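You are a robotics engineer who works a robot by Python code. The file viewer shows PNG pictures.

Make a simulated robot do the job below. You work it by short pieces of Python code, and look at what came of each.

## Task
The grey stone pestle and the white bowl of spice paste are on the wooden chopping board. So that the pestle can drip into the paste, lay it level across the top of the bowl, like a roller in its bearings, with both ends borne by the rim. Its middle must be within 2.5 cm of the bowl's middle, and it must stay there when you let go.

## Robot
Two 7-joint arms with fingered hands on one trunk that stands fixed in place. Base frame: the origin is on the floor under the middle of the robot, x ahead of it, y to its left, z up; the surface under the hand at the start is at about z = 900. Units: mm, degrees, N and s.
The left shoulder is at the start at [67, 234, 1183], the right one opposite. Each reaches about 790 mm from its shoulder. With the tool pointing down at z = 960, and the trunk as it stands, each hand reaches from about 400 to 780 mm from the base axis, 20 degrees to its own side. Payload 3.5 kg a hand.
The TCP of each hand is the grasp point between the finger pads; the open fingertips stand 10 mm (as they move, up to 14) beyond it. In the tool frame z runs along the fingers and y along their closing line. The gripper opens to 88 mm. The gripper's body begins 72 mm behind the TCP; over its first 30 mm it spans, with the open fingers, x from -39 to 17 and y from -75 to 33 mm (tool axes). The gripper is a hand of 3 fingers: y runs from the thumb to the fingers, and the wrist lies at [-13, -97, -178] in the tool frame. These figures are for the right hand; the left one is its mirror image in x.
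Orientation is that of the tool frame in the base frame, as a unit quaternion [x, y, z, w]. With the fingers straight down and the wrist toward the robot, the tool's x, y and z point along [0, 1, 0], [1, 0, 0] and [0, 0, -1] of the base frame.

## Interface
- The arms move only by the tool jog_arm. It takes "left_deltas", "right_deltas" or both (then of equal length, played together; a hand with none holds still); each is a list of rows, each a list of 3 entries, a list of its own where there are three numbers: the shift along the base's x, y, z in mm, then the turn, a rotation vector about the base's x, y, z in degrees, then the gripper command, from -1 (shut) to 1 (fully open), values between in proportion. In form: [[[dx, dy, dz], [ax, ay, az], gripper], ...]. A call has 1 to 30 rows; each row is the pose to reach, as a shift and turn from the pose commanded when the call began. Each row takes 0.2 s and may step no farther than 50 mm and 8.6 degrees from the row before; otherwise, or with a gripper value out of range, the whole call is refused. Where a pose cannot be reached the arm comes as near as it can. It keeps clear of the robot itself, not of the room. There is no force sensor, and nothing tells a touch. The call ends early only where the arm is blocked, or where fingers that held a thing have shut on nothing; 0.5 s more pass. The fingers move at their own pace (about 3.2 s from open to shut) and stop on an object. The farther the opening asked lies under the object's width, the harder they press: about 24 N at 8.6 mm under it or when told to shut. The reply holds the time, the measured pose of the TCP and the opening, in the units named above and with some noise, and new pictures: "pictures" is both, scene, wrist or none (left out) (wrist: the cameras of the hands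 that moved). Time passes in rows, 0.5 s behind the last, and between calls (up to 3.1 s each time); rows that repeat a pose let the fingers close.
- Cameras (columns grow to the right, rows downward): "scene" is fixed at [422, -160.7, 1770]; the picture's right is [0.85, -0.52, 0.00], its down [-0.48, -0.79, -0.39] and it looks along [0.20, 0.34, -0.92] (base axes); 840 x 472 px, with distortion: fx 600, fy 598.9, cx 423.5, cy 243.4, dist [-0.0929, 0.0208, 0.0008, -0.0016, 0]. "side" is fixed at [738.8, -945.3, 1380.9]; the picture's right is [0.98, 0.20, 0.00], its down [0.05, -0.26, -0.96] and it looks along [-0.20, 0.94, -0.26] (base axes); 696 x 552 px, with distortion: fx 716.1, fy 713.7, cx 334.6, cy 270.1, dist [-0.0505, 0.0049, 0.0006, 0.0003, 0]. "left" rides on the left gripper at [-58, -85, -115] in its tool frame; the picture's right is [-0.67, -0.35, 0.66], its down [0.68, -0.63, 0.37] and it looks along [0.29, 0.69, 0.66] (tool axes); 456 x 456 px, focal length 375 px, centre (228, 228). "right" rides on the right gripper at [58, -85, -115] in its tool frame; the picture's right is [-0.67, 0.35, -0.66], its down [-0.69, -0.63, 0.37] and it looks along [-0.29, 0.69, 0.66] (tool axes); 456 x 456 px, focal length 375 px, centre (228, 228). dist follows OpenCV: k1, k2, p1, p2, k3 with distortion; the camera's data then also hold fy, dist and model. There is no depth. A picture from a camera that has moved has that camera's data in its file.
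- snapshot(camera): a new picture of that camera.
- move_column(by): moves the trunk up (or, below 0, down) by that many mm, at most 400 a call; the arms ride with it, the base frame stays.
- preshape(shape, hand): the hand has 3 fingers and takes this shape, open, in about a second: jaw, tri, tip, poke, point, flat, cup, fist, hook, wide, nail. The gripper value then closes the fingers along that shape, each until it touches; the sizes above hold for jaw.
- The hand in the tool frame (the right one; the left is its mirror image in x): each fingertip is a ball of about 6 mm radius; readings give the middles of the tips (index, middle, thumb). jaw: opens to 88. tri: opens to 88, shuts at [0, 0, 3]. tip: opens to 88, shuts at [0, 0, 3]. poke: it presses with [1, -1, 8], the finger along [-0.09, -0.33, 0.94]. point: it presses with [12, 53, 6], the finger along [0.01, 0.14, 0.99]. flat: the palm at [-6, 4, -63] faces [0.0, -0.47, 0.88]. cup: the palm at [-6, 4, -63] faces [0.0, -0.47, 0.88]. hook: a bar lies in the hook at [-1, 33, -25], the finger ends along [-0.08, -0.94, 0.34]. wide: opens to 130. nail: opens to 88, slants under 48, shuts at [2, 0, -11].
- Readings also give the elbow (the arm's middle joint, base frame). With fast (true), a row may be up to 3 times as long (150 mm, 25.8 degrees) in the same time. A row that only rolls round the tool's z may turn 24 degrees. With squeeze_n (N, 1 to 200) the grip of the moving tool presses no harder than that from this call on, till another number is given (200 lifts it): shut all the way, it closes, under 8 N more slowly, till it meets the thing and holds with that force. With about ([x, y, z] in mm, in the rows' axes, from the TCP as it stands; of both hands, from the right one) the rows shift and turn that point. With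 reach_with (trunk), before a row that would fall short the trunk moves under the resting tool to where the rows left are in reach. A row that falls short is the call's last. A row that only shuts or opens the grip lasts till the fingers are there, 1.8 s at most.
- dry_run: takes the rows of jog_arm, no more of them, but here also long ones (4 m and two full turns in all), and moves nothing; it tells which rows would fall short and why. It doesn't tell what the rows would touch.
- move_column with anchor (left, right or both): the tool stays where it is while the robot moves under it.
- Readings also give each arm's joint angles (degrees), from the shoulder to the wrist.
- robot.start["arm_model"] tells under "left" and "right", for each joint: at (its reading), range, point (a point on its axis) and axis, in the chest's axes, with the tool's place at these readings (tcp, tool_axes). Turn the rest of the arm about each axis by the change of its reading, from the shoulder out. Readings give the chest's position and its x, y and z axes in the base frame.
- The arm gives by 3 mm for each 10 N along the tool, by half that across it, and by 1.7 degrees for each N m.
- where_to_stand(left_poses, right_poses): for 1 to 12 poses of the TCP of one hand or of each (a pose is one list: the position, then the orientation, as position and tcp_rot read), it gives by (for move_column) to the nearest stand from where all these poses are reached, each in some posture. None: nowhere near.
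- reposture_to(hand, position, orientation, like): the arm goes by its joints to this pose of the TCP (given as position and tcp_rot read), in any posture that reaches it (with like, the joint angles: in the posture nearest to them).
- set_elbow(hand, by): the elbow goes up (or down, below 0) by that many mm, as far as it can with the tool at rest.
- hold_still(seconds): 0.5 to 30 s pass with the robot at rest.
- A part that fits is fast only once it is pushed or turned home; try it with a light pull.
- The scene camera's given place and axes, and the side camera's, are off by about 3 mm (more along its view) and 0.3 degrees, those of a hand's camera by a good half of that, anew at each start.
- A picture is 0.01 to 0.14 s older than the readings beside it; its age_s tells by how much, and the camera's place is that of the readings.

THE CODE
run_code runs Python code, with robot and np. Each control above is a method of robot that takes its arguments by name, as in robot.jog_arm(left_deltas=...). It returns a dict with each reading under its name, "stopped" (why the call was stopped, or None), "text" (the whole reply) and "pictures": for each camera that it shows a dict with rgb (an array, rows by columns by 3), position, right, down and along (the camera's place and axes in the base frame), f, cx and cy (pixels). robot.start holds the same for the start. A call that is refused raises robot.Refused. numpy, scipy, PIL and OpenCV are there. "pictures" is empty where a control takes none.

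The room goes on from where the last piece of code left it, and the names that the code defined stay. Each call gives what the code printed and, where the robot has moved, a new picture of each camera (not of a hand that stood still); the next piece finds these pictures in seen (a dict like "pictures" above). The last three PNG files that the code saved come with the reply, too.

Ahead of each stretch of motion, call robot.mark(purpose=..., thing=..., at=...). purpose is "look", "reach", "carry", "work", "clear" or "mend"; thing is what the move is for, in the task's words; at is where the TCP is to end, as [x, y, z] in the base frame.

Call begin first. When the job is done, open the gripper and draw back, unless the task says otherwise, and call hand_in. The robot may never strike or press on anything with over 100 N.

Request:
begin()

```text
The code runs in /workdir/runs/start0.
t: 0.0
left_position: [468.4, 193.1, 1165.5]
left_tcp_rot: [0.707, 0.707, -0.001, 0.0]
left_gripper_width: 87.7
left_shape: jaw
left_fingertips: [[-5.1, 49.5, 2.7], [9.9, 49.3, 2.7], [0.1, -49.8, 0.7]]
left_joint angles: [93.3, 74.7, -52.0, 120.4, 115.6, -111.3, 102.9]
left_elbow: [257.6, 457.8, 1260.7]
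right_position: [394.4, -93.1, 1219.0]
right_tcp_rot: [0.707, 0.707, 0.0, -0.001]
right_gripper_width: 87.6
right_shape: jaw
right_fingertips: [[5.5, 49.7, 2.4], [-8.9, 49.4, 2.3], [0.5, -50.1, 1.9]]
right_joint angles: [125.2, 65.7, -71.2, 123.0, 130.3, -111.2, 122.0]
right_elbow: [261.1, -392.3, 1360.9]
trunk travel left (down, up): [-246.0, 209.0]
chest position: [8.2, 0.3, 1168.9]
chest axes: [[0.9929, 0.0, -0.1191], [0.0, 1.0, -0.0004], [0.1191, 0.0004, 0.9929]]
at 0 s; pictures: scene, right, left, side
```

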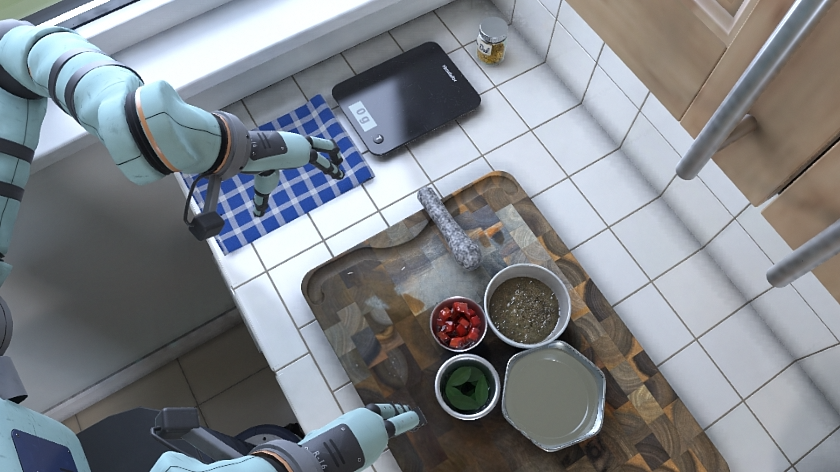

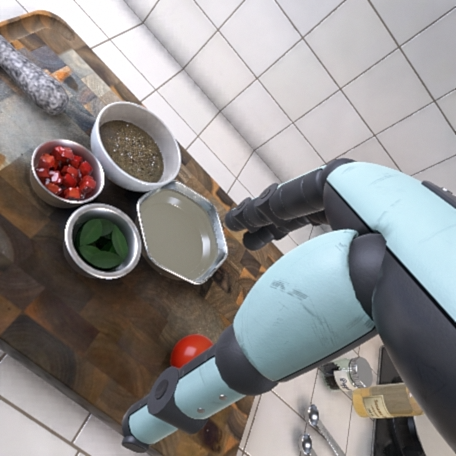

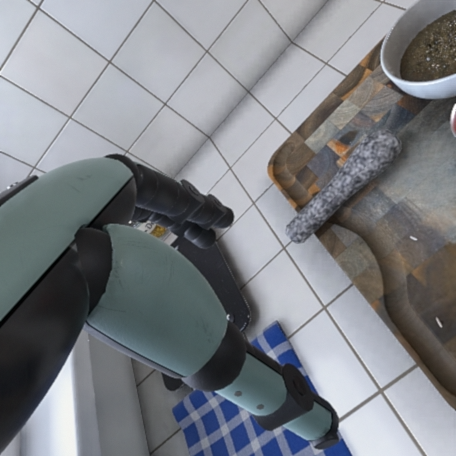

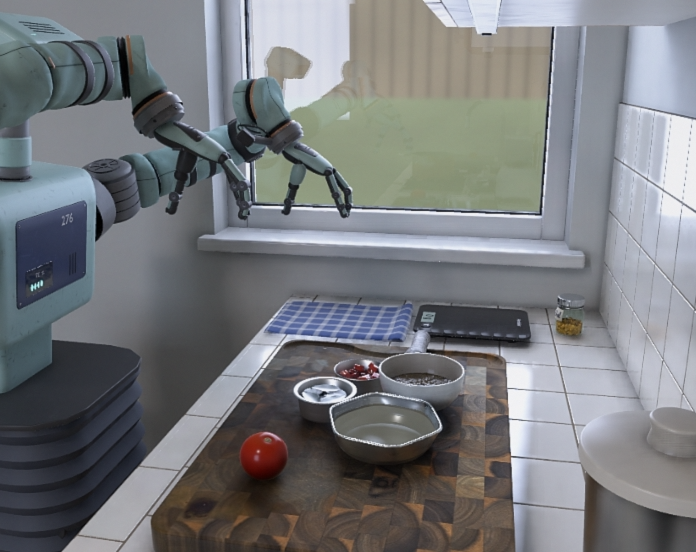

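```python
from PIL import Image
import cv2
S=robot.start
print(S.keys())
P=S['pictures']
for k,v in P.items():
    print(k,{a:(b if a!='rgb' else b.shape) for a,b in v.items()})
print(S['arm_model'])
def crop(pic,box,s,name):
    im=Image.fromarray(pic['rgb']).crop(box)
    im=im.resize((im.width*s,im.height*s),Image.BICUBIC)
    im.save(name)
crop(P['scene'],(400,170,600,370),5,'a.png')
crop(P['left'],(256,0,456,260),4,'b.png')
crop(P['right'],(0,0,230,230),4,'c.png')
```

```text
dict_keys(['stopped', 'text', 't', 'left_position', 'left_tcp_rot', 'left_gripper_width', 'left_shape', 'left_fingertips', 'left_joint angles', 'left_elbow', 'right_position', 'right_tcp_rot', 'right_gripper_width', 'right_shape', 'right_fingertips', 'right_joint angles', 'right_elbow', 'trunk travel left (down, up)', 'chest position', 'chest axes', 'pictures', 'arm_model'])
scene {'position': array([ 422. , -160.7, 1770. ]), 'right': array([ 0.8541, -0.5201,  0.    ]), 'down': array([-0.4781, -0.7851, -0.3939]), 'along': array([ 0.2049,  0.3364, -0.9192]), 'f': 600.0, 'cx': 423.5, 'cy': 243.4, 'fy': 598.9, 'dist': array([-0.0929,  0.0208,  0.0008, -0.0016,  0.    ]), 'model': 'radial', 'age_s': 0.116, 'rgb': (472, 840, 3)}
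right {'position': array([ 310.1,  -34.9, 1333.3]), 'right': array([ 0.3485, -0.6699,  0.6556]), 'down': array([-0.629 , -0.6858, -0.3663]), 'along': array([ 0.695 , -0.2847, -0.6603]), 'f': 375.4, 'cx': 228.0, 'cy': 228.0, 'age_s': 0.119, 'rgb': (456, 456, 3)}
left {'position': array([ 382.6,  135.5, 1277.1]), 'right': array([-0.3494, -0.6708, -0.6541]), 'down': array([-0.6293,  0.6853, -0.3666]), 'along': array([ 0.6942,  0.2836, -0.6616]), 'f': 375.4, 'cx': 228.0, 'cy': 228.0, 'age_s': 0.092, 'rgb': (456, 456, 3)}
side {'position': array([ 738.8, -945.3, 1380.9]), 'right': array([0.9789, 0.2045, 0.    ]), 'down': array([ 0.0539, -0.2578, -0.9647]), 'along': array([-0.1973,  0.9443, -0.2634]), 'f': 716.1, 'cx': 334.6, 'cy': 270.1, 'fy': 713.7, 'dist': array([-0.0505,  0.0049,  0.0006,  0.0003,  0.    ]), 'model': 'radial', 'age_s': 0.118, 'rgb': (552, 696, 3)}
{'left': {'at': [93.34, 74.74, -51.98, 120.38, 115.64, -111.29, 102.92], 'range': [[-66.0, 170.0], [-23.0, 147.0], [-147.0, 147.0], [2.0, 144.0], [-164.0, 164.0], [-164.0, 164.0], [-172.0, 172.0]], 'point': [[36.6, 172.6, 1.0], [56.5, 233.7, 21.2], [104.8, 305.7, 46.6], [235.6, 456.4, 120.3], [282.8, 383.6, 161.1], [335.2, 205.1, 217.5], [373.4, 205.1, 177.9]], 'axis': [[0.0009, -0.9552, -0.2959], [-0.0608, -0.2954, 0.9534], [-0.5348, -0.7969, -0.281], [0.5671, -0.0919, -0.8185], [-0.2699, 0.9181, -0.2901], [-0.955, 0.1928, -0.2255], [-0.6939, -0.0005, 0.7201]], 'slides': [False, False, False, False, False, False, False], 'tcp': [452.9, 192.5, 52.7], 'tool_axes': [[-0.0009, 1.0, -0.0002], [0.9927, 0.0009, 0.1208], [0.1208, -0.0001, -0.9927]]}, 'right': {'at': [125.23, 65.71, -71.23, 122.96, 130.28, -111.16, 122.01], 'range': [[-66.0, 170.0], [-23.0, 147.0], [-147.0, 147.0], [2.0, 144.0], [-164.0, 164.0], [-164.0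, 164.0], [-172.0, 172.0]], 'point': [[36.6, -173.5, 0.9], [52.8, -231.6, 30.9], [101.6, -286.1, 84.0], [226.6, -390.1, 221.1], [249.1, -301.0, 248.4], [256.1, -107.1, 261.0], [294.3, -107.1, 221.4]], 'axis': [[-0.0008, -0.9555, 0.2952], [0.579, -0.2411, -0.7789], [0.5395, -0.603, 0.5877], [-0.7449, -0.0164, 0.667], [0.0359, 0.9973, 0.0646], [0.8751, 0.4604, 0.1493], [0.6938, 0.0012, -0.7202]], 'slides': [False, False, False, False, False, False, False], 'tcp': [373.7, -94.2, 96.1], 'tool_axes': [[-0.0016, 1.0, 0.0001], [0.9927, 0.0015, 0.1207], [0.1207, 0.0003, -0.9927]]}}
at 0 s; pictures: a.png, b.png, c.png
```

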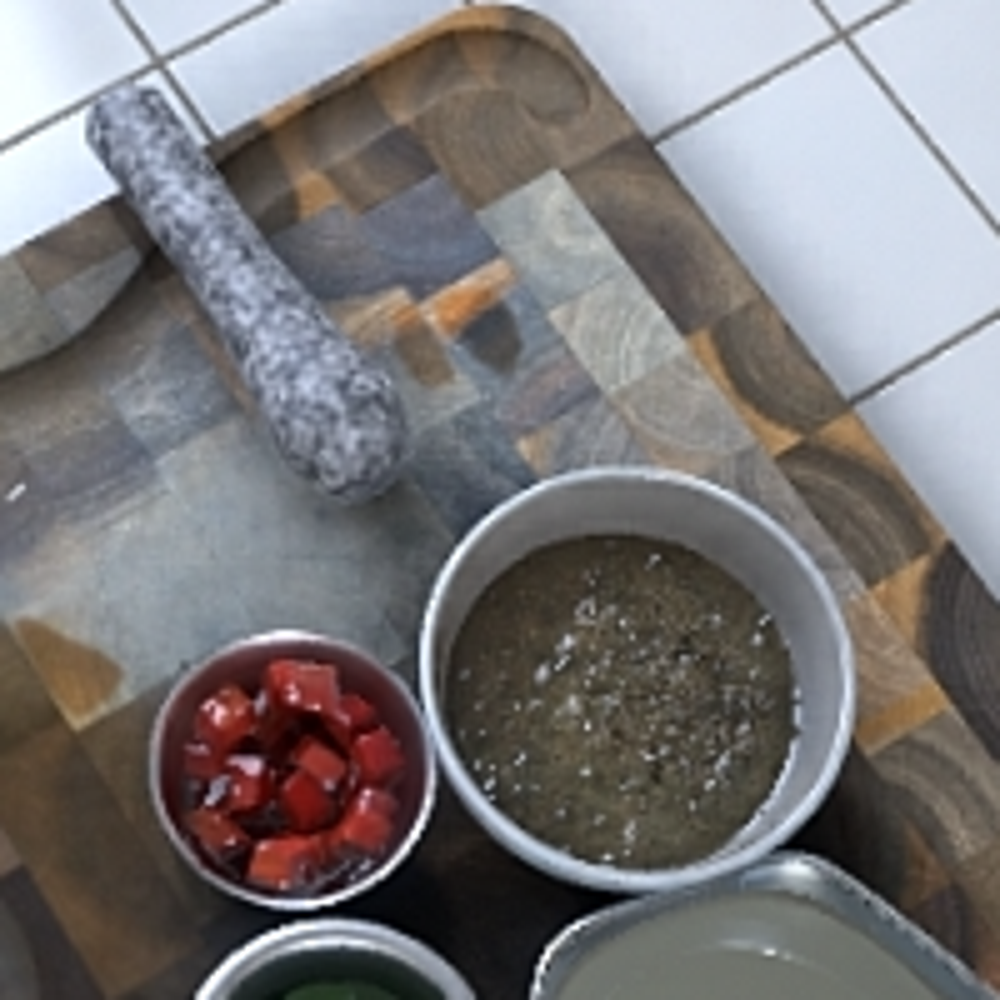

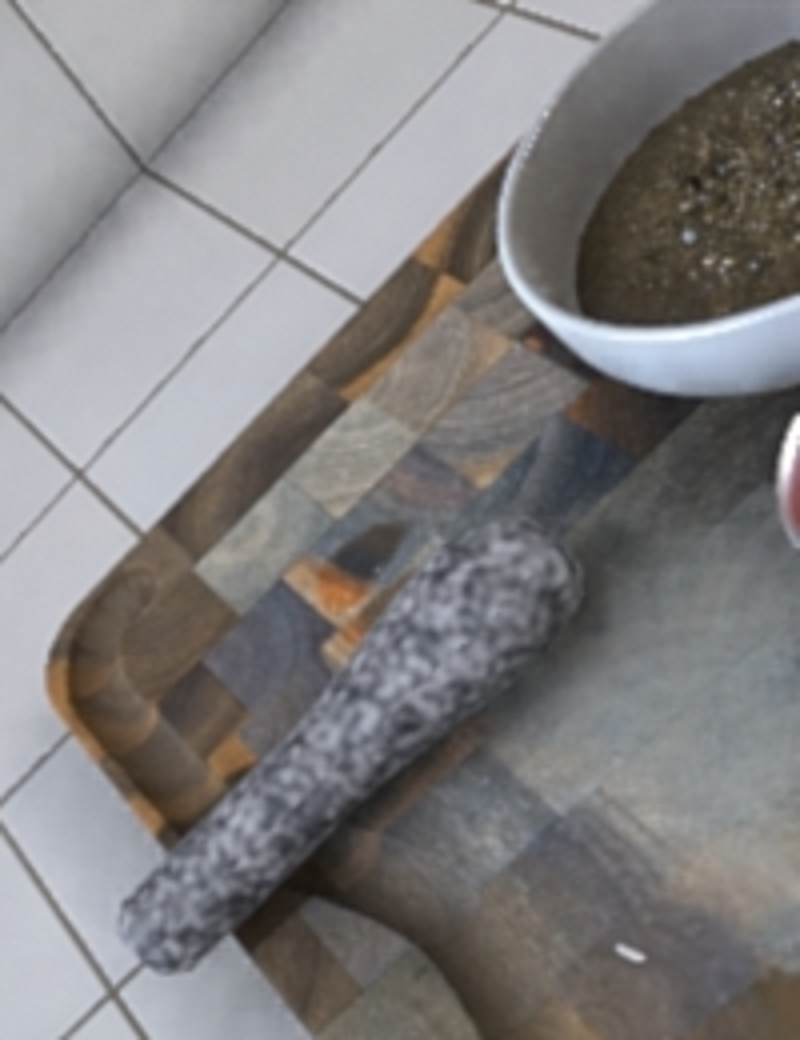

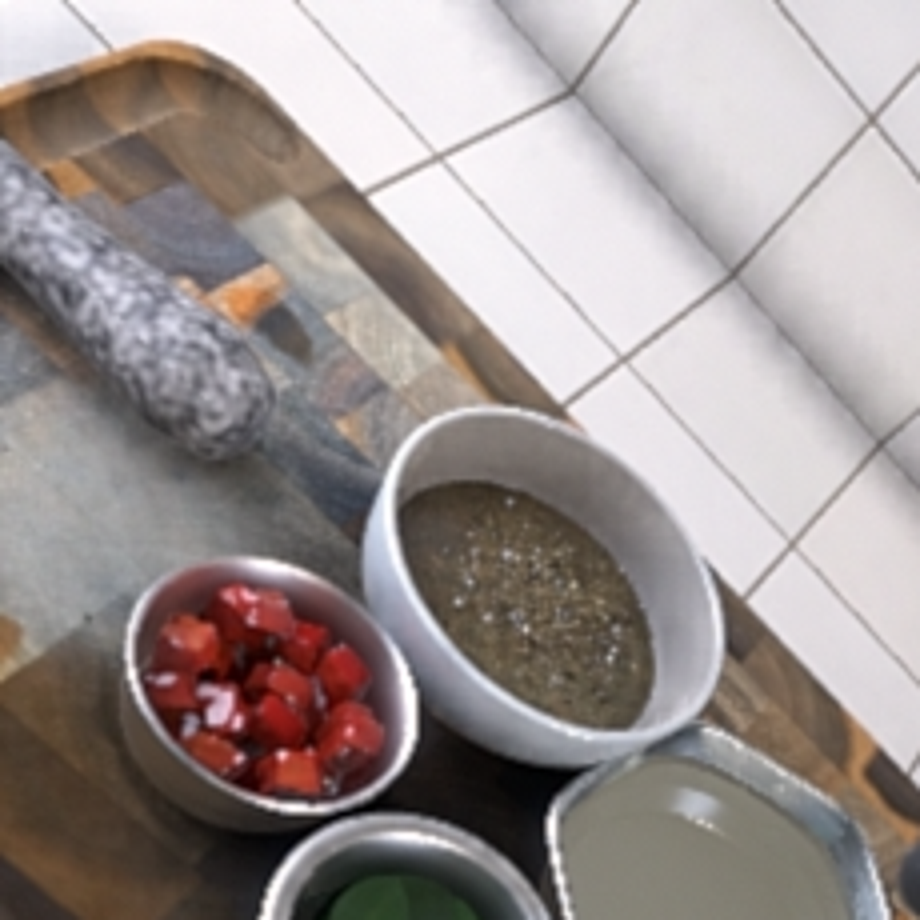

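```python
def avg(cam,n=6):
    L=[robot.snapshot(camera=cam)['pictures'][cam] for i in range(n)]
    d=dict(L[0]); d['rgb']=np.mean([l['rgb'].astype(float) for l in L],0).round().astype(np.uint8)
    for k in ['position','right','down','along']:
        d[k]=np.mean([l[k] for l in L],0)
    return d
A={c:avg(c) for c in ['scene','side','left','right']}
for c in A: print(c,A[c]['position'],A[c]['along'])
crop(A['side'],(320,310,480,430),7,'a.png')
def proj(c,X):
    X=np.atleast_2d(np.array(X,float))-c['position']
    x=X@c['right'];y=X@c['down'];z=X@c['along']
    x=x/z;y=y/z
    if 'dist' in c:
        k1,k2,p1,p2,k3=c['dist'];r2=x*x+y*y
        g=1+k1*r2+k2*r2**2+k3*r2**3
        x,y=x*g+2*p1*x*y+p2*(r2+2*x*x),y*g+p1*(r2+2*y*y)+2*p2*x*y
    return np.c_[c['cx']+c['f']*x,c['cy']+c.get('fy',c['f'])*y]
def ray(c,uv):
    K=np.array([[c['f'],0,c['cx']],[0,c.get('fy',c['f']),c['cy']],[0,0,1]])
    p=cv2.undistortPoints(np.array(uv,float).reshape(-1,1,2),K,np.array(c.get('dist',np.zeros(5)),float)).reshape(-1,2)
    d=p[:,:1]*c['right']+p[:,1:]*c['down']+c['along']
    return d/np.linalg.norm(d,axis=1,keepdims=True)
def onz(c,uv,z):
    d=ray(c,uv);return c['position']+d*((z-c['position'][2])/d[:,2])[:,None]
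def tri(obs):
    M=np.zeros((3,3));b=np.zeros(3)
    for c,uv in obs:
        d=ray(c,uv)[0];Q=np.eye(3)-np.outer(d,d);M+=Q;b+=Q@c['position']
    X=np.linalg.solve(M,b)
    return X,[np.round(proj(c,X)[0]-uv,1) for c,uv in obs]
sc=lambda x,y:(400+x/5,170+y/5)
le=lambda x,y:(256+x/4,y/4)
ri=lambda x,y:(x/4,y/4)
print('board corner light tile',tri([(P['scene'],sc(556,170)),(P['left'],le(197,568)),(P['right'],ri(289,196))]))
print('board',tri([(P['scene'],sc(478,212)),(P['left'],le(242,613)),(P['right'],ri(237,222))]))
print('board orange',tri([(P['scene'],sc(506,259)),(P['left'],le(286,577)),(P['right'],ri(272,264))]))
print('crumb',tri([(P['scene'],sc(15,491)),(P['left'],le(630,952))]))
print('tile',tri([(P['scene'],sc(842,36)),(P['left'],le(79,474)),(P['right'],ri(439,156))]))
print('tile',tri([(P['scene'],sc(158,63)),(P['left'],le(112,990))]))
print('head',tri([(P['scene'],sc(340,425)),(P['left'],le(505,597)),(P['right'],ri(205,390))]))
print('tail',tri([(P['scene'],sc(130,125)),(P['left'],le(168,925))]))
```

```text
scene [ 422.  -160.7 1770. ] [ 0.2049  0.3364 -0.9192]
side [ 738.8 -945.3 1380.9] [-0.1973  0.9443 -0.2634]
left [ 382.6  135.5 1277.1] [ 0.6942  0.2836 -0.6616]
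right [ 310.1  -34.9 1333.3] [ 0.695  -0.2847 -0.6603]
board corner light tile (array([760.12258942, 132.31862501, 930.39777514]), [array([-0.9,  0.7]), array([-3. , -0.2]), array([0.7, 2.2])])
board (array([730.81527275, 132.36391206, 930.83199053]), [array([-0.7,  0.8]), array([-3.1, -0.6]), array([0.1, 2. ])])
board orange (array([729.6763435 , 115.51940383, 929.55396596]), [array([-0.9,  0.4]), array([-3.1, -0.7]), array([0.3, 2.3])])
crumb (array([560.39925026, 126.46499272, 930.30260858]), [array([-0.3,  1.3]), array([-2.5, -0.3])])
tile (array([886.64669746, 136.59163584, 894.85032547]), [array([-0.7,  0.3]), array([-2.2, -0.2]), array([0.4, 1.9])])
tile (array([685.91224473, 246.01213256, 891.54375071]), [array([0.2, 1.2]), array([-1.6,  0.3])])
head (array([647.64021888,  86.08504074, 952.32103733]), [array([-0.7,  2.3]), array([-5. , -0.8]), array([-0.4,  1.1])])
tail (array([651.72024818, 208.43072249, 940.17731946]), [array([0.2, 1.8]), array([-2.5,  0.4])])
at 0 s; pictures: a.png
```

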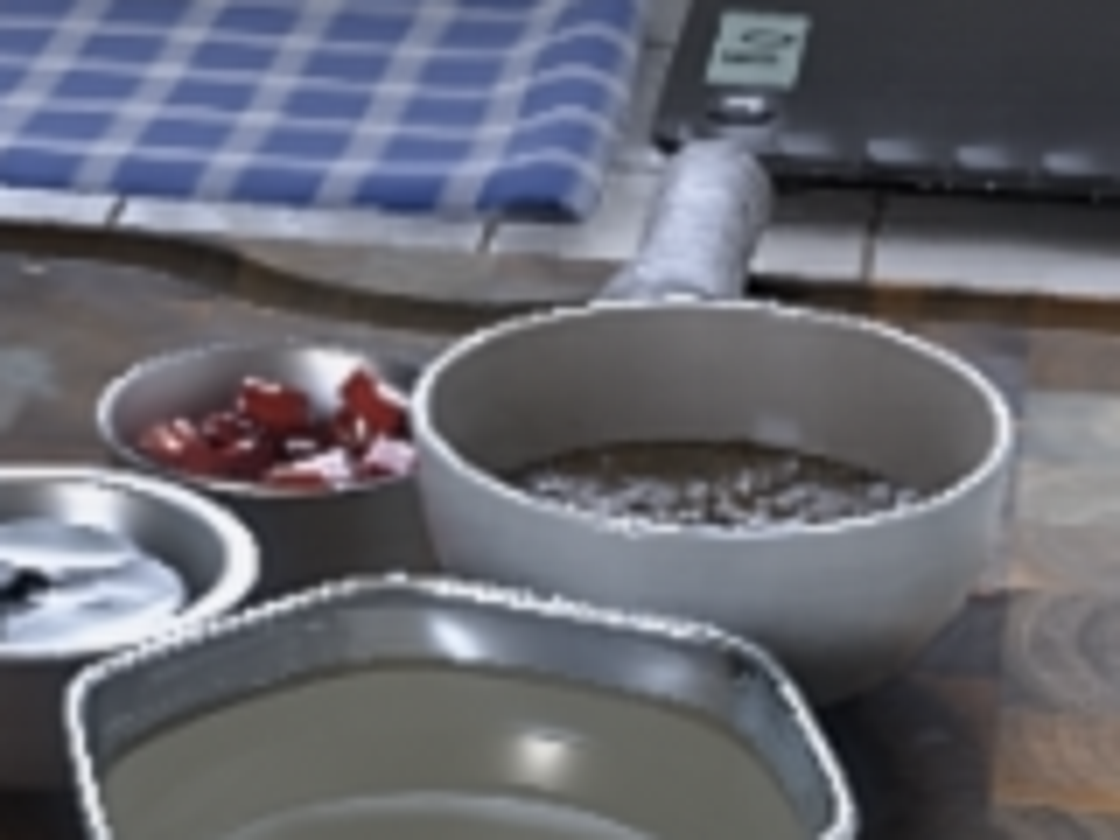

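```python
from scipy.optimize import least_squares
from scipy.spatial.transform import Rotation as R
si=lambda x,y:(320+x/7,310+y/7)
rim={'scene':[sc(*p) for p in [(426,680),(440,598),(487,526),(550,483),(620,471),(700,483),(780,530),(835,605),(850,690),(830,768),(780,830),(715,868),(640,880),(560,865),(490,818),(442,748)]],
'side':[si(*p) for p in [(418,405),(450,362),(520,327),(600,308),(700,302),(800,310),(900,337),(970,375),(1005,425),(975,475),(900,510),(800,528),(700,529),(600,516),(520,492),(450,455)]],
'right':[ri(*p) for p in [(388,500),(398,455),(430,424),(480,411),(540,421),(600,455),(660,515),(700,575),(718,640),(705,695),(665,728),(610,738),(550,722),(490,680),(435,615),(400,555)]],
'left':[le(*p) for p in [(503,220),(518,160),(560,90),(620,28),(515,272),(560,316),(620,333),(700,331),(780,308)]]}
def circ(p,n=360):
    t=np.linspace(0,2*np.pi,n)
    return np.c_[p[0]+p[3]*np.cos(t),p[1]+p[3]*np.sin(t),p[2]+0*t]
def rimres(p,C,cams):
    r=[]
    for k in cams:
        X=onz(C[k],rim[k],p[2])
        ang=np.arctan2(X[:,1]-p[1],X[:,0]-p[0])
        U=proj(C[k],circ(p,1500))
        for x,uv in zip(X,rim[k]):
            d=np.linalg.norm(U-uv,axis=1);i=min(d.argmin(),len(U)-2)
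            t=U[i+1]-U[i];t/=np.linalg.norm(t)
            e=np.array(uv)-U[i]
            r.append(t[0]*e[1]-t[1]*e[0])
    return np.array(r)
for cams in [['scene','side'],['scene','side','right'],['scene','side','right','left'],['right','left']]:
    s=least_squares(lambda p:rimres(p,A,cams),[680,-20,985,60],diff_step=1e-4)
    print(cams,s.x.round(1),np.std(s.fun).round(2))
for k,n in zip(['scene','side','left'],'abc'):
    crop(A[k],(0,0,A[k]['rgb'].shape[1],A[k]['rgb'].shape[0]),2,n+'.png')
```

```text
['scene', 'side'] [669.7 -25.8 990.3  57.8] 0.55
['scene', 'side', 'right'] [669.4 -24.  988.9  57.7] 1.06
['scene', 'side', 'right', 'left'] [668.4 -24.1 988.2  57.3] 1.47
['right', 'left'] [664.  -22.8 991.   56.2] 1.32
at 0 s; pictures: a.png, b.png, c.png
```

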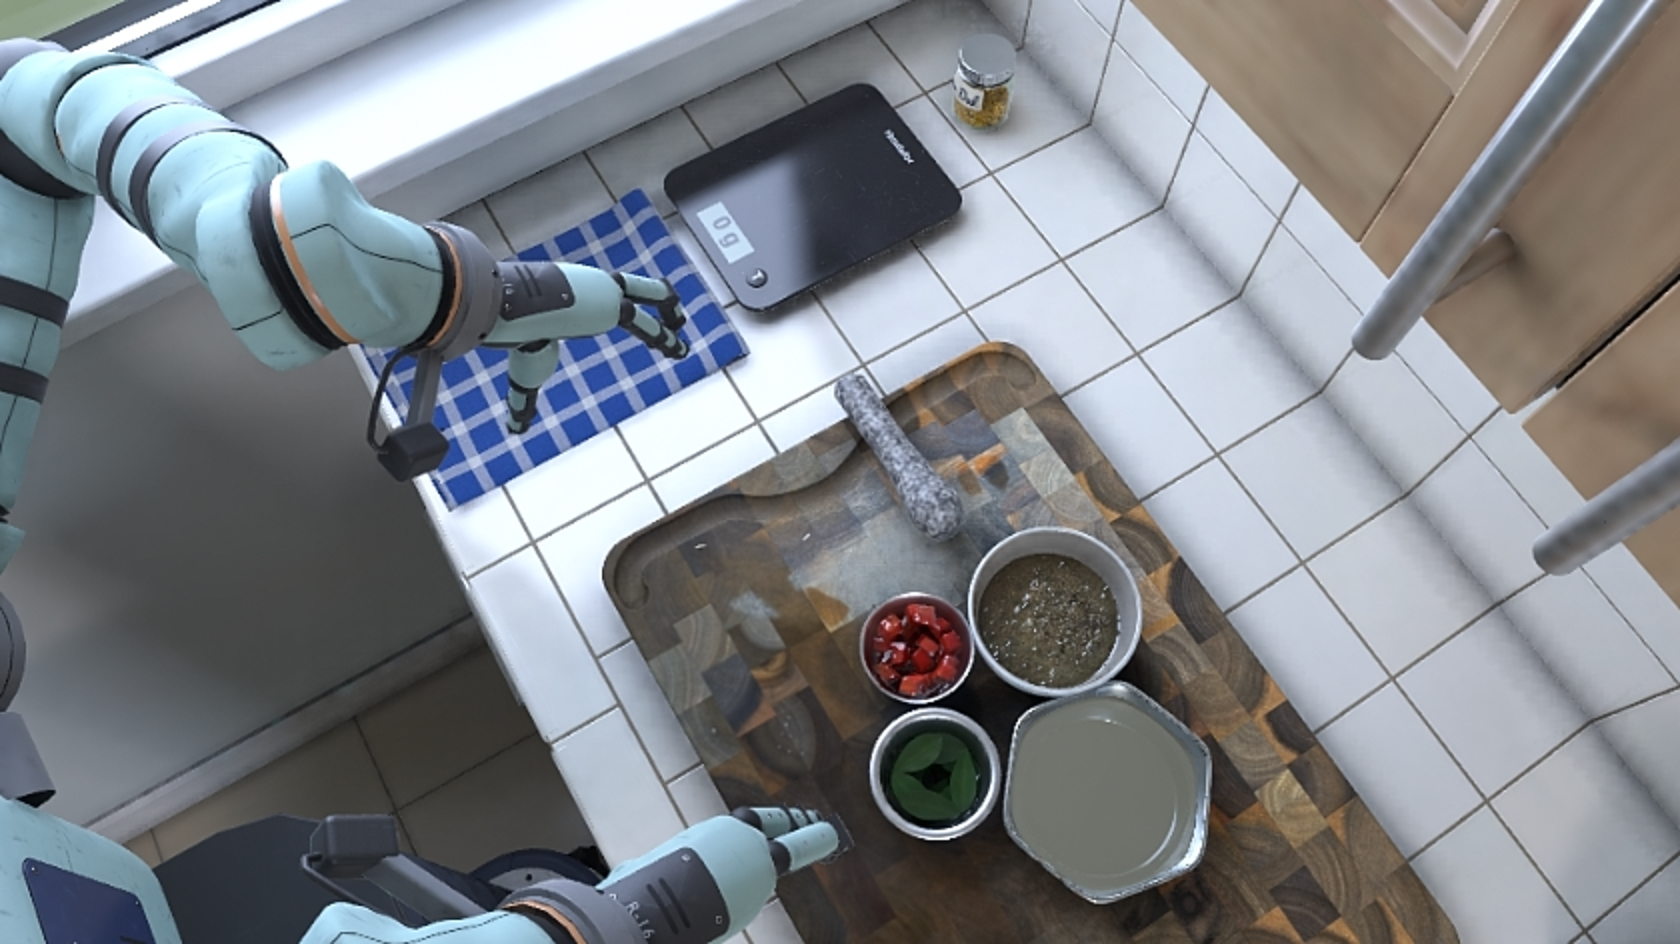

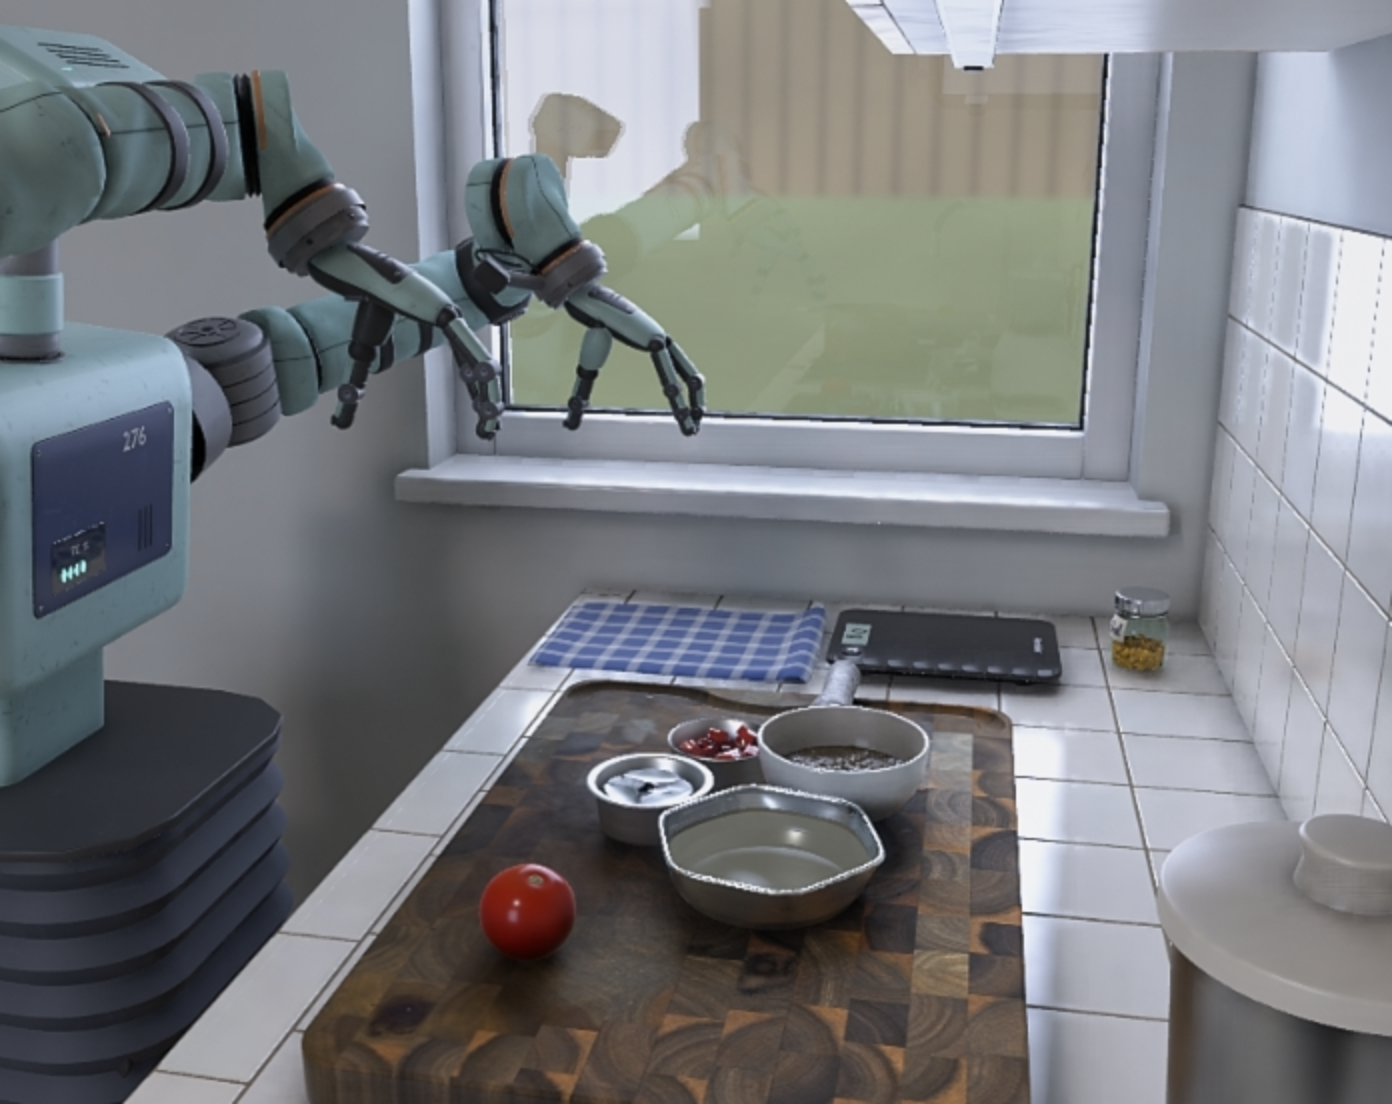

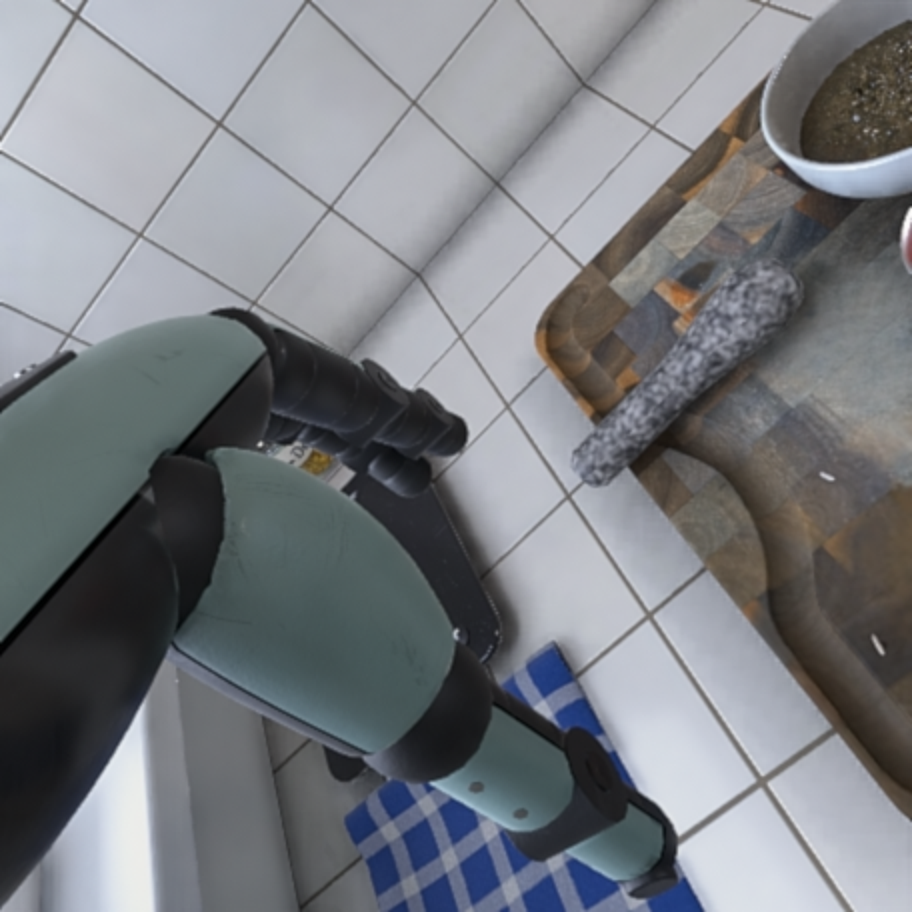

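```python
def rect(c,z,x0,x1,y0,y1,s):
    # image: columns = -y (left is +y), rows = -x (top is +x)
    ys=np.arange(y1,y0,-1/s);xs=np.arange(x1,x0,-1/s)
    Y,X=np.meshgrid(ys,xs)
    Pw=np.c_[X.ravel(),Y.ravel(),np.full(X.size,z)]
    U=proj(c,Pw)-0.5
    U[(Pw-c['position'])@c['along']<=0]=-10
    return cv2.remap(c['rgb'],U[:,0].reshape(X.shape).astype(np.float32),U[:,1].reshape(X.shape).astype(np.float32),cv2.INTER_CUBIC)
ims=[rect(A[k],897,350,1000,-400,400,1) for k in ['scene','side','left','right']]
Image.fromarray(np.vstack([np.hstack(ims[:2]),np.hstack(ims[2:])])).save('a.png')
ims=[rect(A[k],931,450,820,-150,250,2) for k in ['scene','side','left','right']]
Image.fromarray(np.vstack([np.hstack(ims[:2]),np.hstack(ims[2:])])).save('b.png')
```

```text
at 0 s; pictures: a.png, b.png
```

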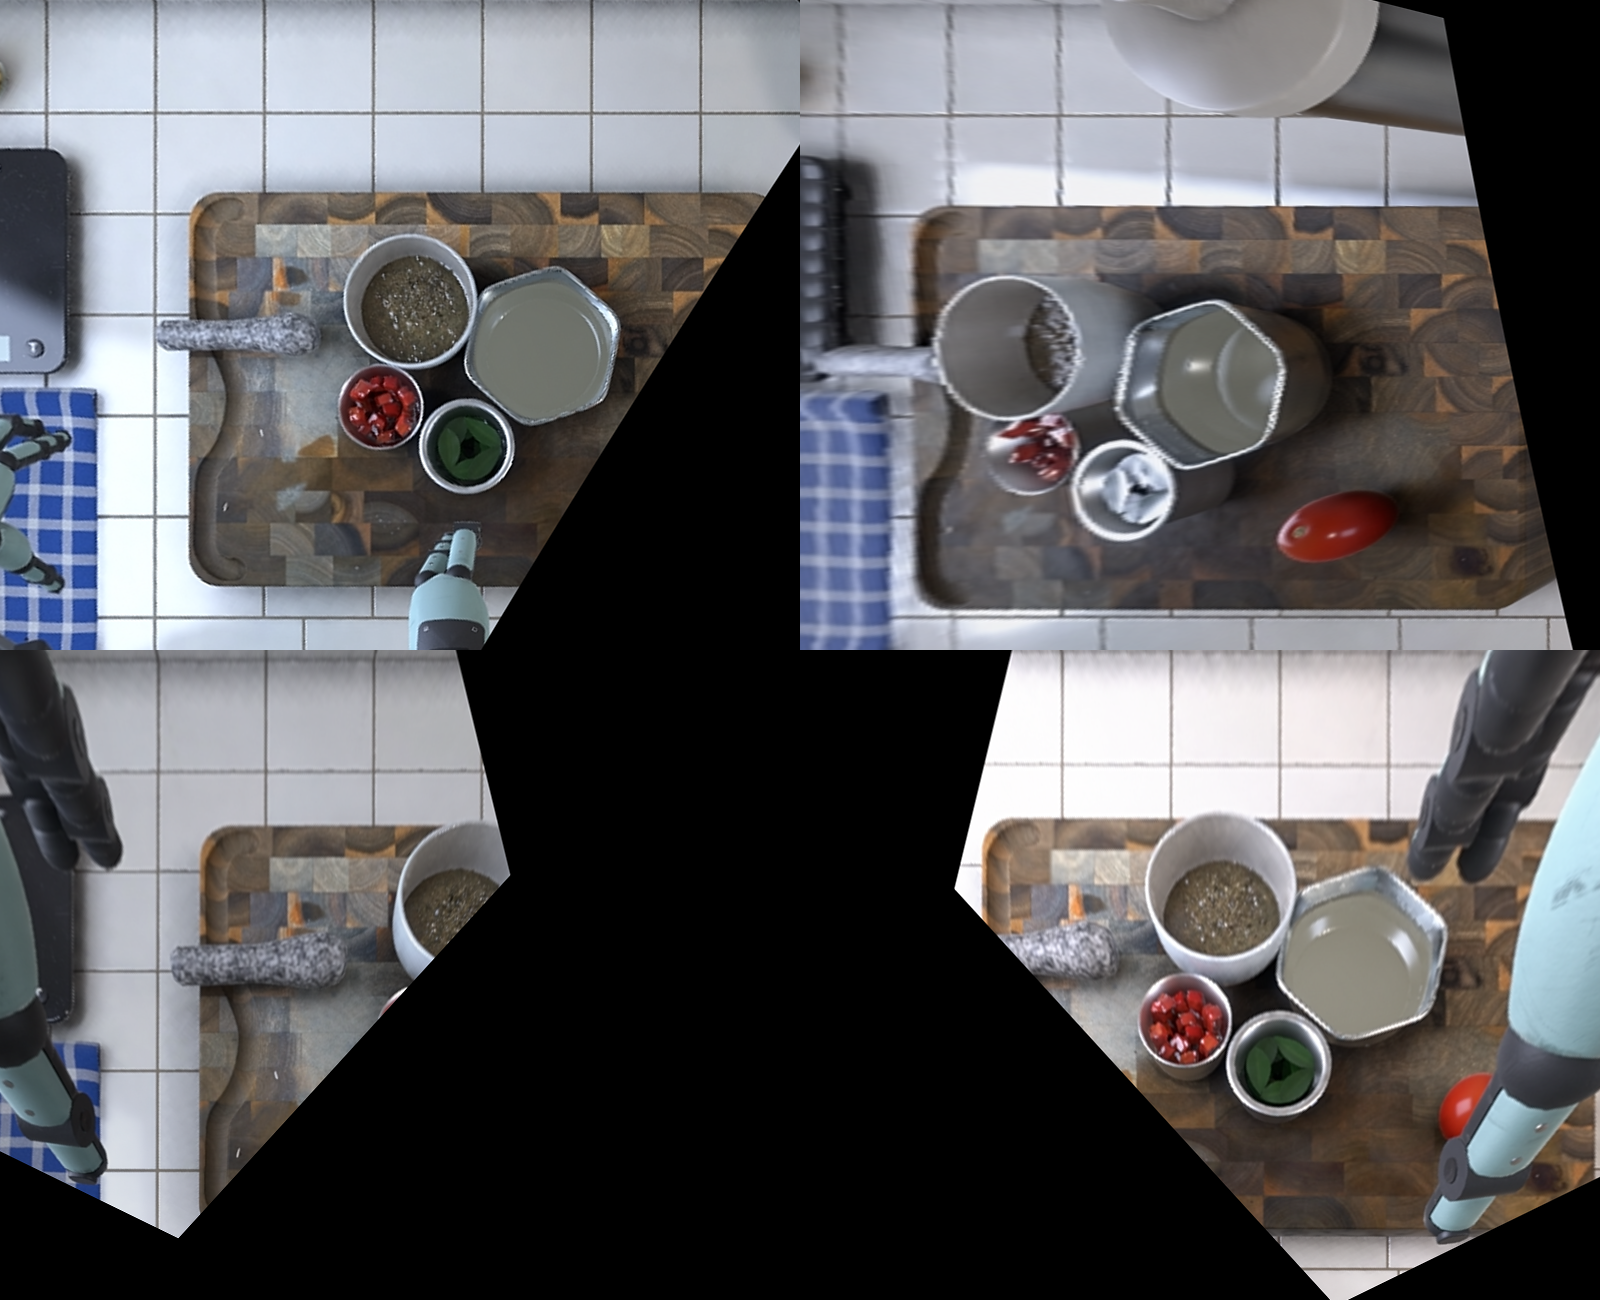

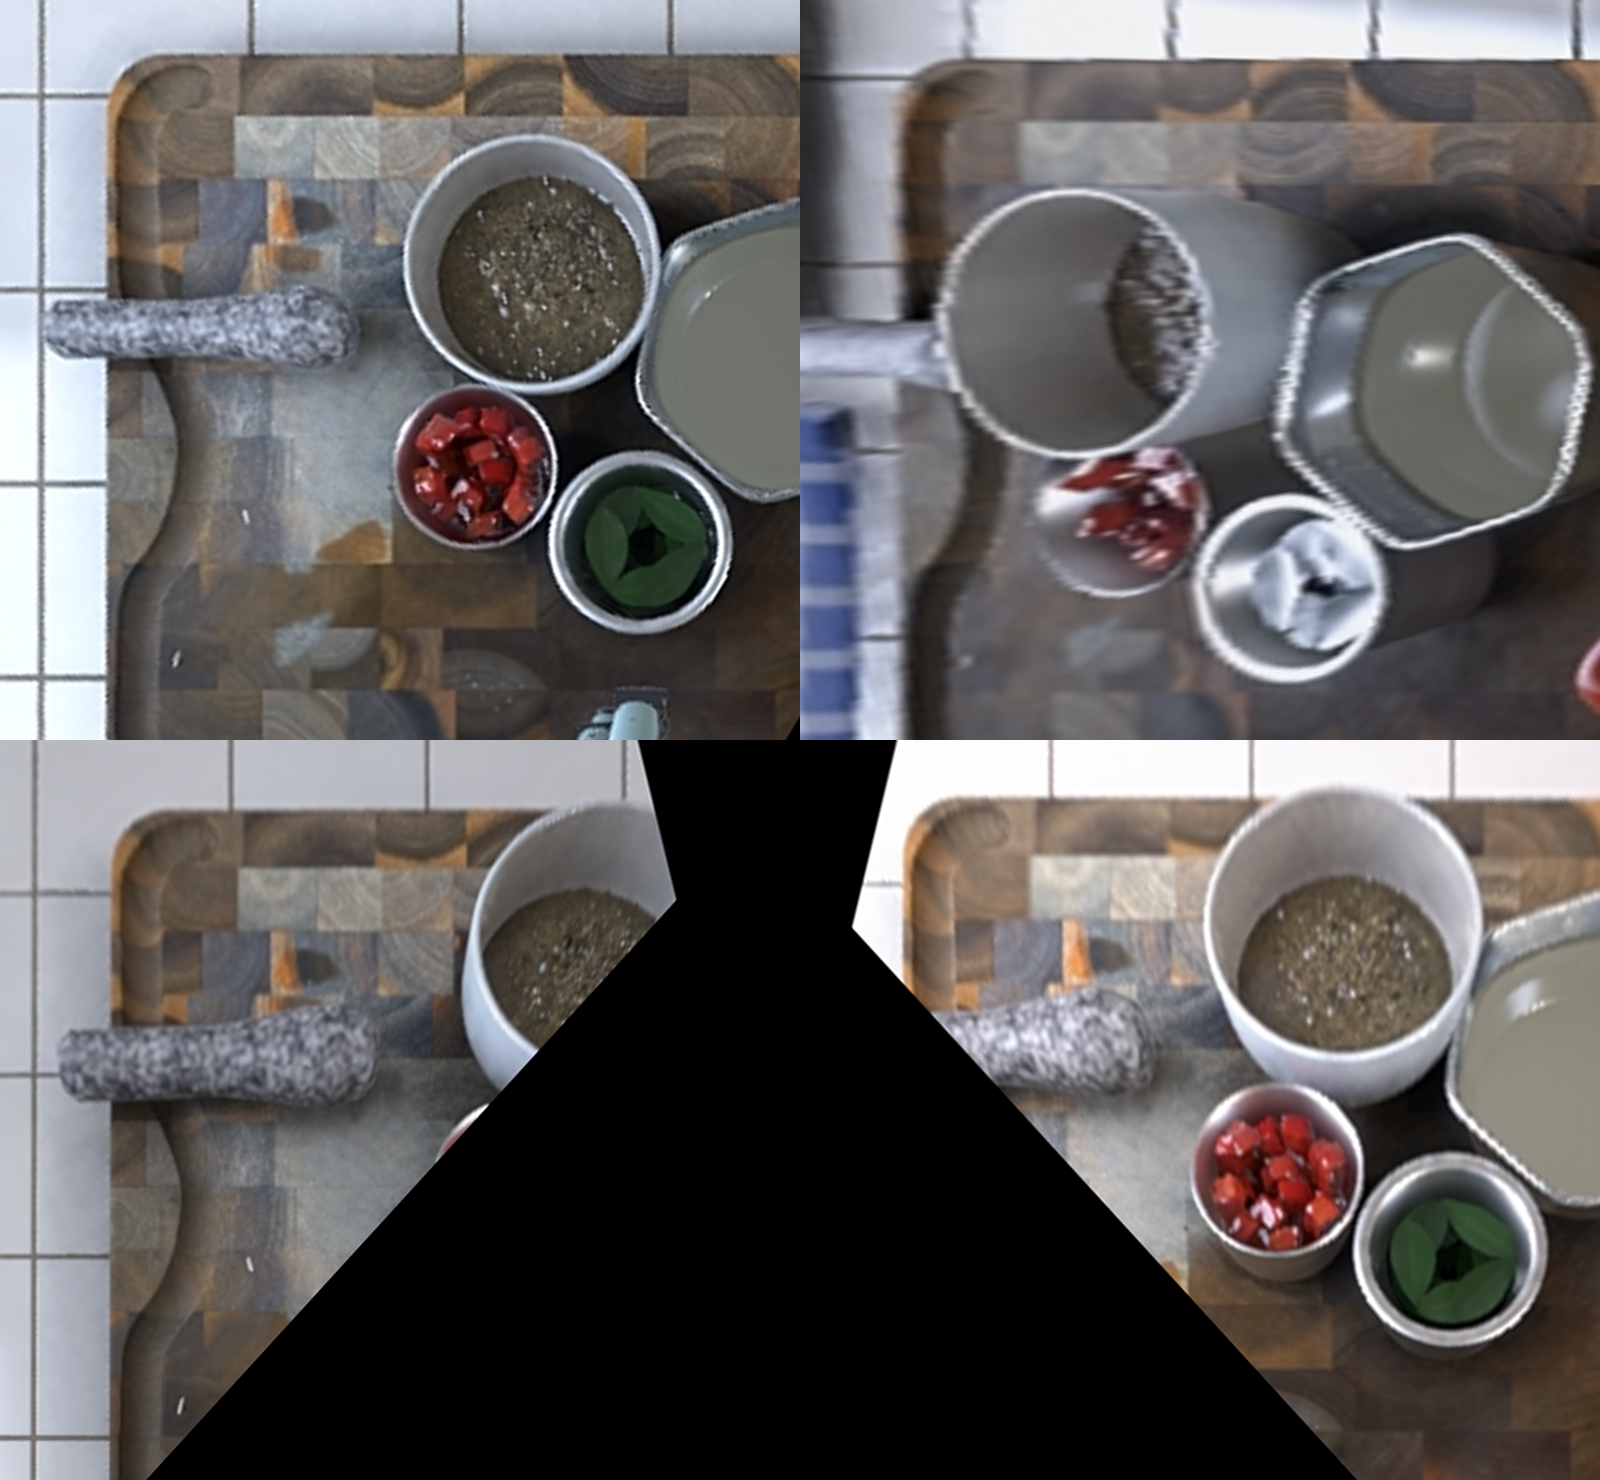

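```python
def gray(a): return cv2.cvtColor(a,cv2.COLOR_RGB2GRAY).astype(np.float32)
def cross(c,x,y,z=897,w=16,s=3):
    g=gray(rect(c,z,x-w,x+w,y-w,y+w,s))
    def cen(p):
        p=cv2.GaussianBlur(p.reshape(-1,1),(0,0),2).ravel()
        p=p-np.linspace(p[0],p[-1],len(p))
        i=p.argmin();q=np.clip(-p-0.4*(-p[i]),0,None);q[:max(0,i-15)]=0;q[i+16:]=0
        return (q*np.arange(len(p))).sum()/q.sum()
    xx=x+w-cen(np.median(g,1))/s; yy=y+w-cen(np.median(g,0))/s
    return proj(c,[xx,yy,z])[0],(round(xx,1),round(yy,1))
tiles={(885,353):['scene','side'],(885,244):['scene','side','left'],(885,136):['scene','side','left','right'],(885,27):['scene','left','right'],(885,-81):['scene','right'],(885,-190):['scene','right'],(785,244):['scene','side','left'],(684,244):['left'],(583,244):['scene','left'],(482,244):['scene','left']}
OBS=[];PTS=[]
for (x,y),cs in tiles.items():
    if len(cs)<2: continue
    PTS.append([x,y,0]);o=[]
    for k in cs:
        uv,w=cross(A[k],x,y+(5 if k=='side' else 0));OBS.append((len(PTS)-1,k,uv));o.append((k,w))
    print(o)
def match(c0,c1,x,y,z=931,w=16,m=12,s=2):
    T=rect(c0,z,x-w,x+w,y-w,y+w,s).astype(np.float32);I=rect(c1,z,x-w-m,x+w+m,y-w-m,y+w+m,s).astype(np.float32)
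    T=cv2.GaussianBlur(T,(0,0),1.5);I=cv2.GaussianBlur(I,(0,0),1.5)
    r=cv2.matchTemplate(I,T,cv2.TM_CCOEFF_NORMED);i,j=np.unravel_index(r.argmax(),r.shape)
    if min(i,j)==0 or i==r.shape[0]-1 or j==r.shape[1]-1: return None,0,None
    di=(r[i-1,j]-r[i+1,j])/(2*(r[i-1,j]-2*r[i,j]+r[i+1,j]));dj=(r[i,j-1]-r[i,j+1])/(2*(r[i,j-1]-2*r[i,j]+r[i,j+1]))
    d=np.array([m-(i+di)/s,m-(j+dj)/s])
    return proj(c1,[x+d[0],y+d[1],z])[0],r.max(),d.round(1)
bp={(762,132):['side','left','right'],(762,62):['side','left','right'],(715,112):['left','right'],(735,92):['left','right'],(561,127):['left'],(490,160):['left'],(772,17):['side','left'],(774,-33):['side'],(765,-72):['side'],(762,-130):['side','right'],(500,98):['side'],(475,22):['side','right'],(762,-200):['side','right'],(735,-250):['side'],(670,-205):['side','right']}
for (x,y),cs in bp.items():
    o=[]
    for k in cs:
        uv,q,d=match(A['scene'],A[k],x,y);print((x,y),k,round(float(q),2),d)
        if q>0.75:o.append((k,uv))
    if o:
        PTS.append([x,y,1]);OBS.append((len(PTS)-1,'scene',proj(A['scene'],[x,y,931])[0]))
        for k,uv in o: OBS.append((len(PTS)-1,k,uv))
names=['scene','side','left','right']
def adj(c,d):
    c=dict(c);Rm=R.from_rotvec(np.radians(d[3:])).as_matrix()
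    c['position']=c['position']+d[:3]
    for k in ['right','down','along']: c[k]=Rm@c[k]
    return c
def ba(p):
    C={k:adj(A[k],p[6*i:6*i+6]) for i,k in enumerate(names)}
    zs=p[24:26];rp=p[26:30];xy=p[30:].reshape(-1,2);r=[]
    for i,k,uv in OBS: r+=list((proj(C[k],[*xy[i],zs[PTS[i][2]]])[0]-uv)/0.4)
    for i,k in enumerate(names):
        f=1 if i<2 else 0.65;c=A[k];d=p[6*i:6*i+3]
        r+=[d@c['right']/(2*f),d@c['down']/(2*f),d@c['along']/(4*f)]+list(p[6*i+3:6*i+6]/(0.2*f))
    for k in names:
        X=onz(C[k],rim[k],rp[2]);v=X[:,:2]-rp[:2];v=v/np.linalg.norm(v,axis=1,keepdims=True)
        X0=np.c_[rp[:2]+v*rp[3],X[:,2]];U=proj(C[k],X0);T=proj(C[k],X0+np.c_[-v[:,1],v[:,0],0*v[:,0]])-U;T/=np.linalg.norm(T,axis=1,keepdims=True)
        E=np.array(rim[k])-U;r+=list((T[:,0]*E[:,1]-T[:,1]*E[:,0])/0.8)
    return np.array(r)
p0=np.r_[np.zeros(24),897,931,669,-25,990,57.5,np.array(PTS)[:,:2].ravel()]
s=least_squares(ba,p0,loss='soft_l1')
print(s.x[:24].reshape(4,6).round(2),s.x[24:30].round(1),np.std(s.fun))
cov=np.linalg.inv(s.jac.T@s.jac);print(np.sqrt(np.diag(cov))[24:30])
D={k:s.x[6*i:6*i+6] for i,k in enumerate(names)};C={k:adj(A[k],D[k]) for k in names};RIM=s.x[26:30];ZB=s.x[25]
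crop(A['left'],(276,115,416,255),7,'a.png');crop(A['scene'],(405,178,495,278),10,'b.png')
```

```text
[('scene', (np.float64(887.3), np.float64(353.9))), ('side', (np.float64(885.0), np.float64(359.9)))]
[('scene', (np.float64(887.3), np.float64(245.0))), ('side', (np.float64(884.8), np.float64(250.9))), ('left', (np.float64(878.4), np.float64(242.1)))]
[('scene', (np.float64(887.4), np.float64(136.1))), ('side', (np.float64(884.7), np.float64(141.0))), ('left', (np.float64(878.6), np.float64(134.8))), ('right', (np.float64(885.8), np.float64(138.3)))]
[('scene', (np.float64(887.3), np.float64(27.2))), ('left', (np.float64(878.9), np.float64(26.9))), ('right', (np.float64(885.6), np.float64(29.4)))]
[('scene', (np.float64(887.3), np.float64(-82.0))), ('right', (np.float64(885.2), np.float64(-79.4)))]
[('scene', (np.float64(887.2), np.float64(-191.0))), ('right', (np.float64(884.5), np.float64(-188.1)))]
[('scene', (np.float64(786.3), np.float64(245.2))), ('side', (np.float64(791.4), np.float64(252.3))), ('left', (np.float64(778.9), np.float64(242.5)))]
[('scene', (np.float64(584.5), np.float64(245.4))), ('left', (np.float64(579.5), np.float64(243.0)))]
[('scene', (np.float64(483.7), np.float64(245.5))), ('left', (np.float64(480.0), np.float64(243.2)))]
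(762, 132) side 0.97 [-2.7  7.1]
(762, 132) left 0.99 [-6.  -1.8]
(762, 132) right 0.99 [0.  2.1]
(762, 62) side 0.99 [-2.9  6.6]
(762, 62) left 1.0 [-5.8 -1.3]
(762, 62) right 0.99 [-0.   2.2]
(715, 112) left 0.99 [-5.7 -1.6]
(715, 112) right 0.99 [-0.2  2.3]
(735, 92) left 0.99 [-6.  -1.5]
(735, 92) right 0.99 [-0.3  2.1]
(561, 127) left 0.97 [-4.1 -1.8]
(490, 160) left 0.64 [-3.4 -1.9]
(772, 17) side 0.97 [-2.9  7. ]
(772, 17) left 0.81 [-5.5 -0.3]
(774, -33) side 0.97 [-3.  7.]
(765, -72) side 0.99 [-2.9  6.9]
(762, -130) side 0.95 [-3.   6.8]
(762, -130) right 0.97 [-0.8  2.2]
(500, 98) side 0.97 [-1.6  4.3]
(475, 22) side 0.0 None
(475, 22) right 0.0 None
(762, -200) side 0.99 [-2.9  6.9]
(762, -200) right 0.0 None
(735, -250) side 0.99 [-2.9  6.9]
(670, -205) side 0.0 None
(670, -205) right 0.0 None
[[ 0.1   1.53 -4.39  0.01  0.12 -0.01]
 [ 0.54 -0.85  0.27 -0.08  0.17  0.03]
 [ 0.77  0.92  1.44  0.07 -0.09 -0.02]
 [-0.29 -0.77 -0.91 -0.11  0.05  0.  ]] [897.1 932.3 667.5 -24.4 988.1  57.5] 0.8905869815016297
[2.27948109 1.9840888  1.79555269 1.36982078 1.82437266 0.30173858]
at 0 s; pictures: a.png, b.png
```

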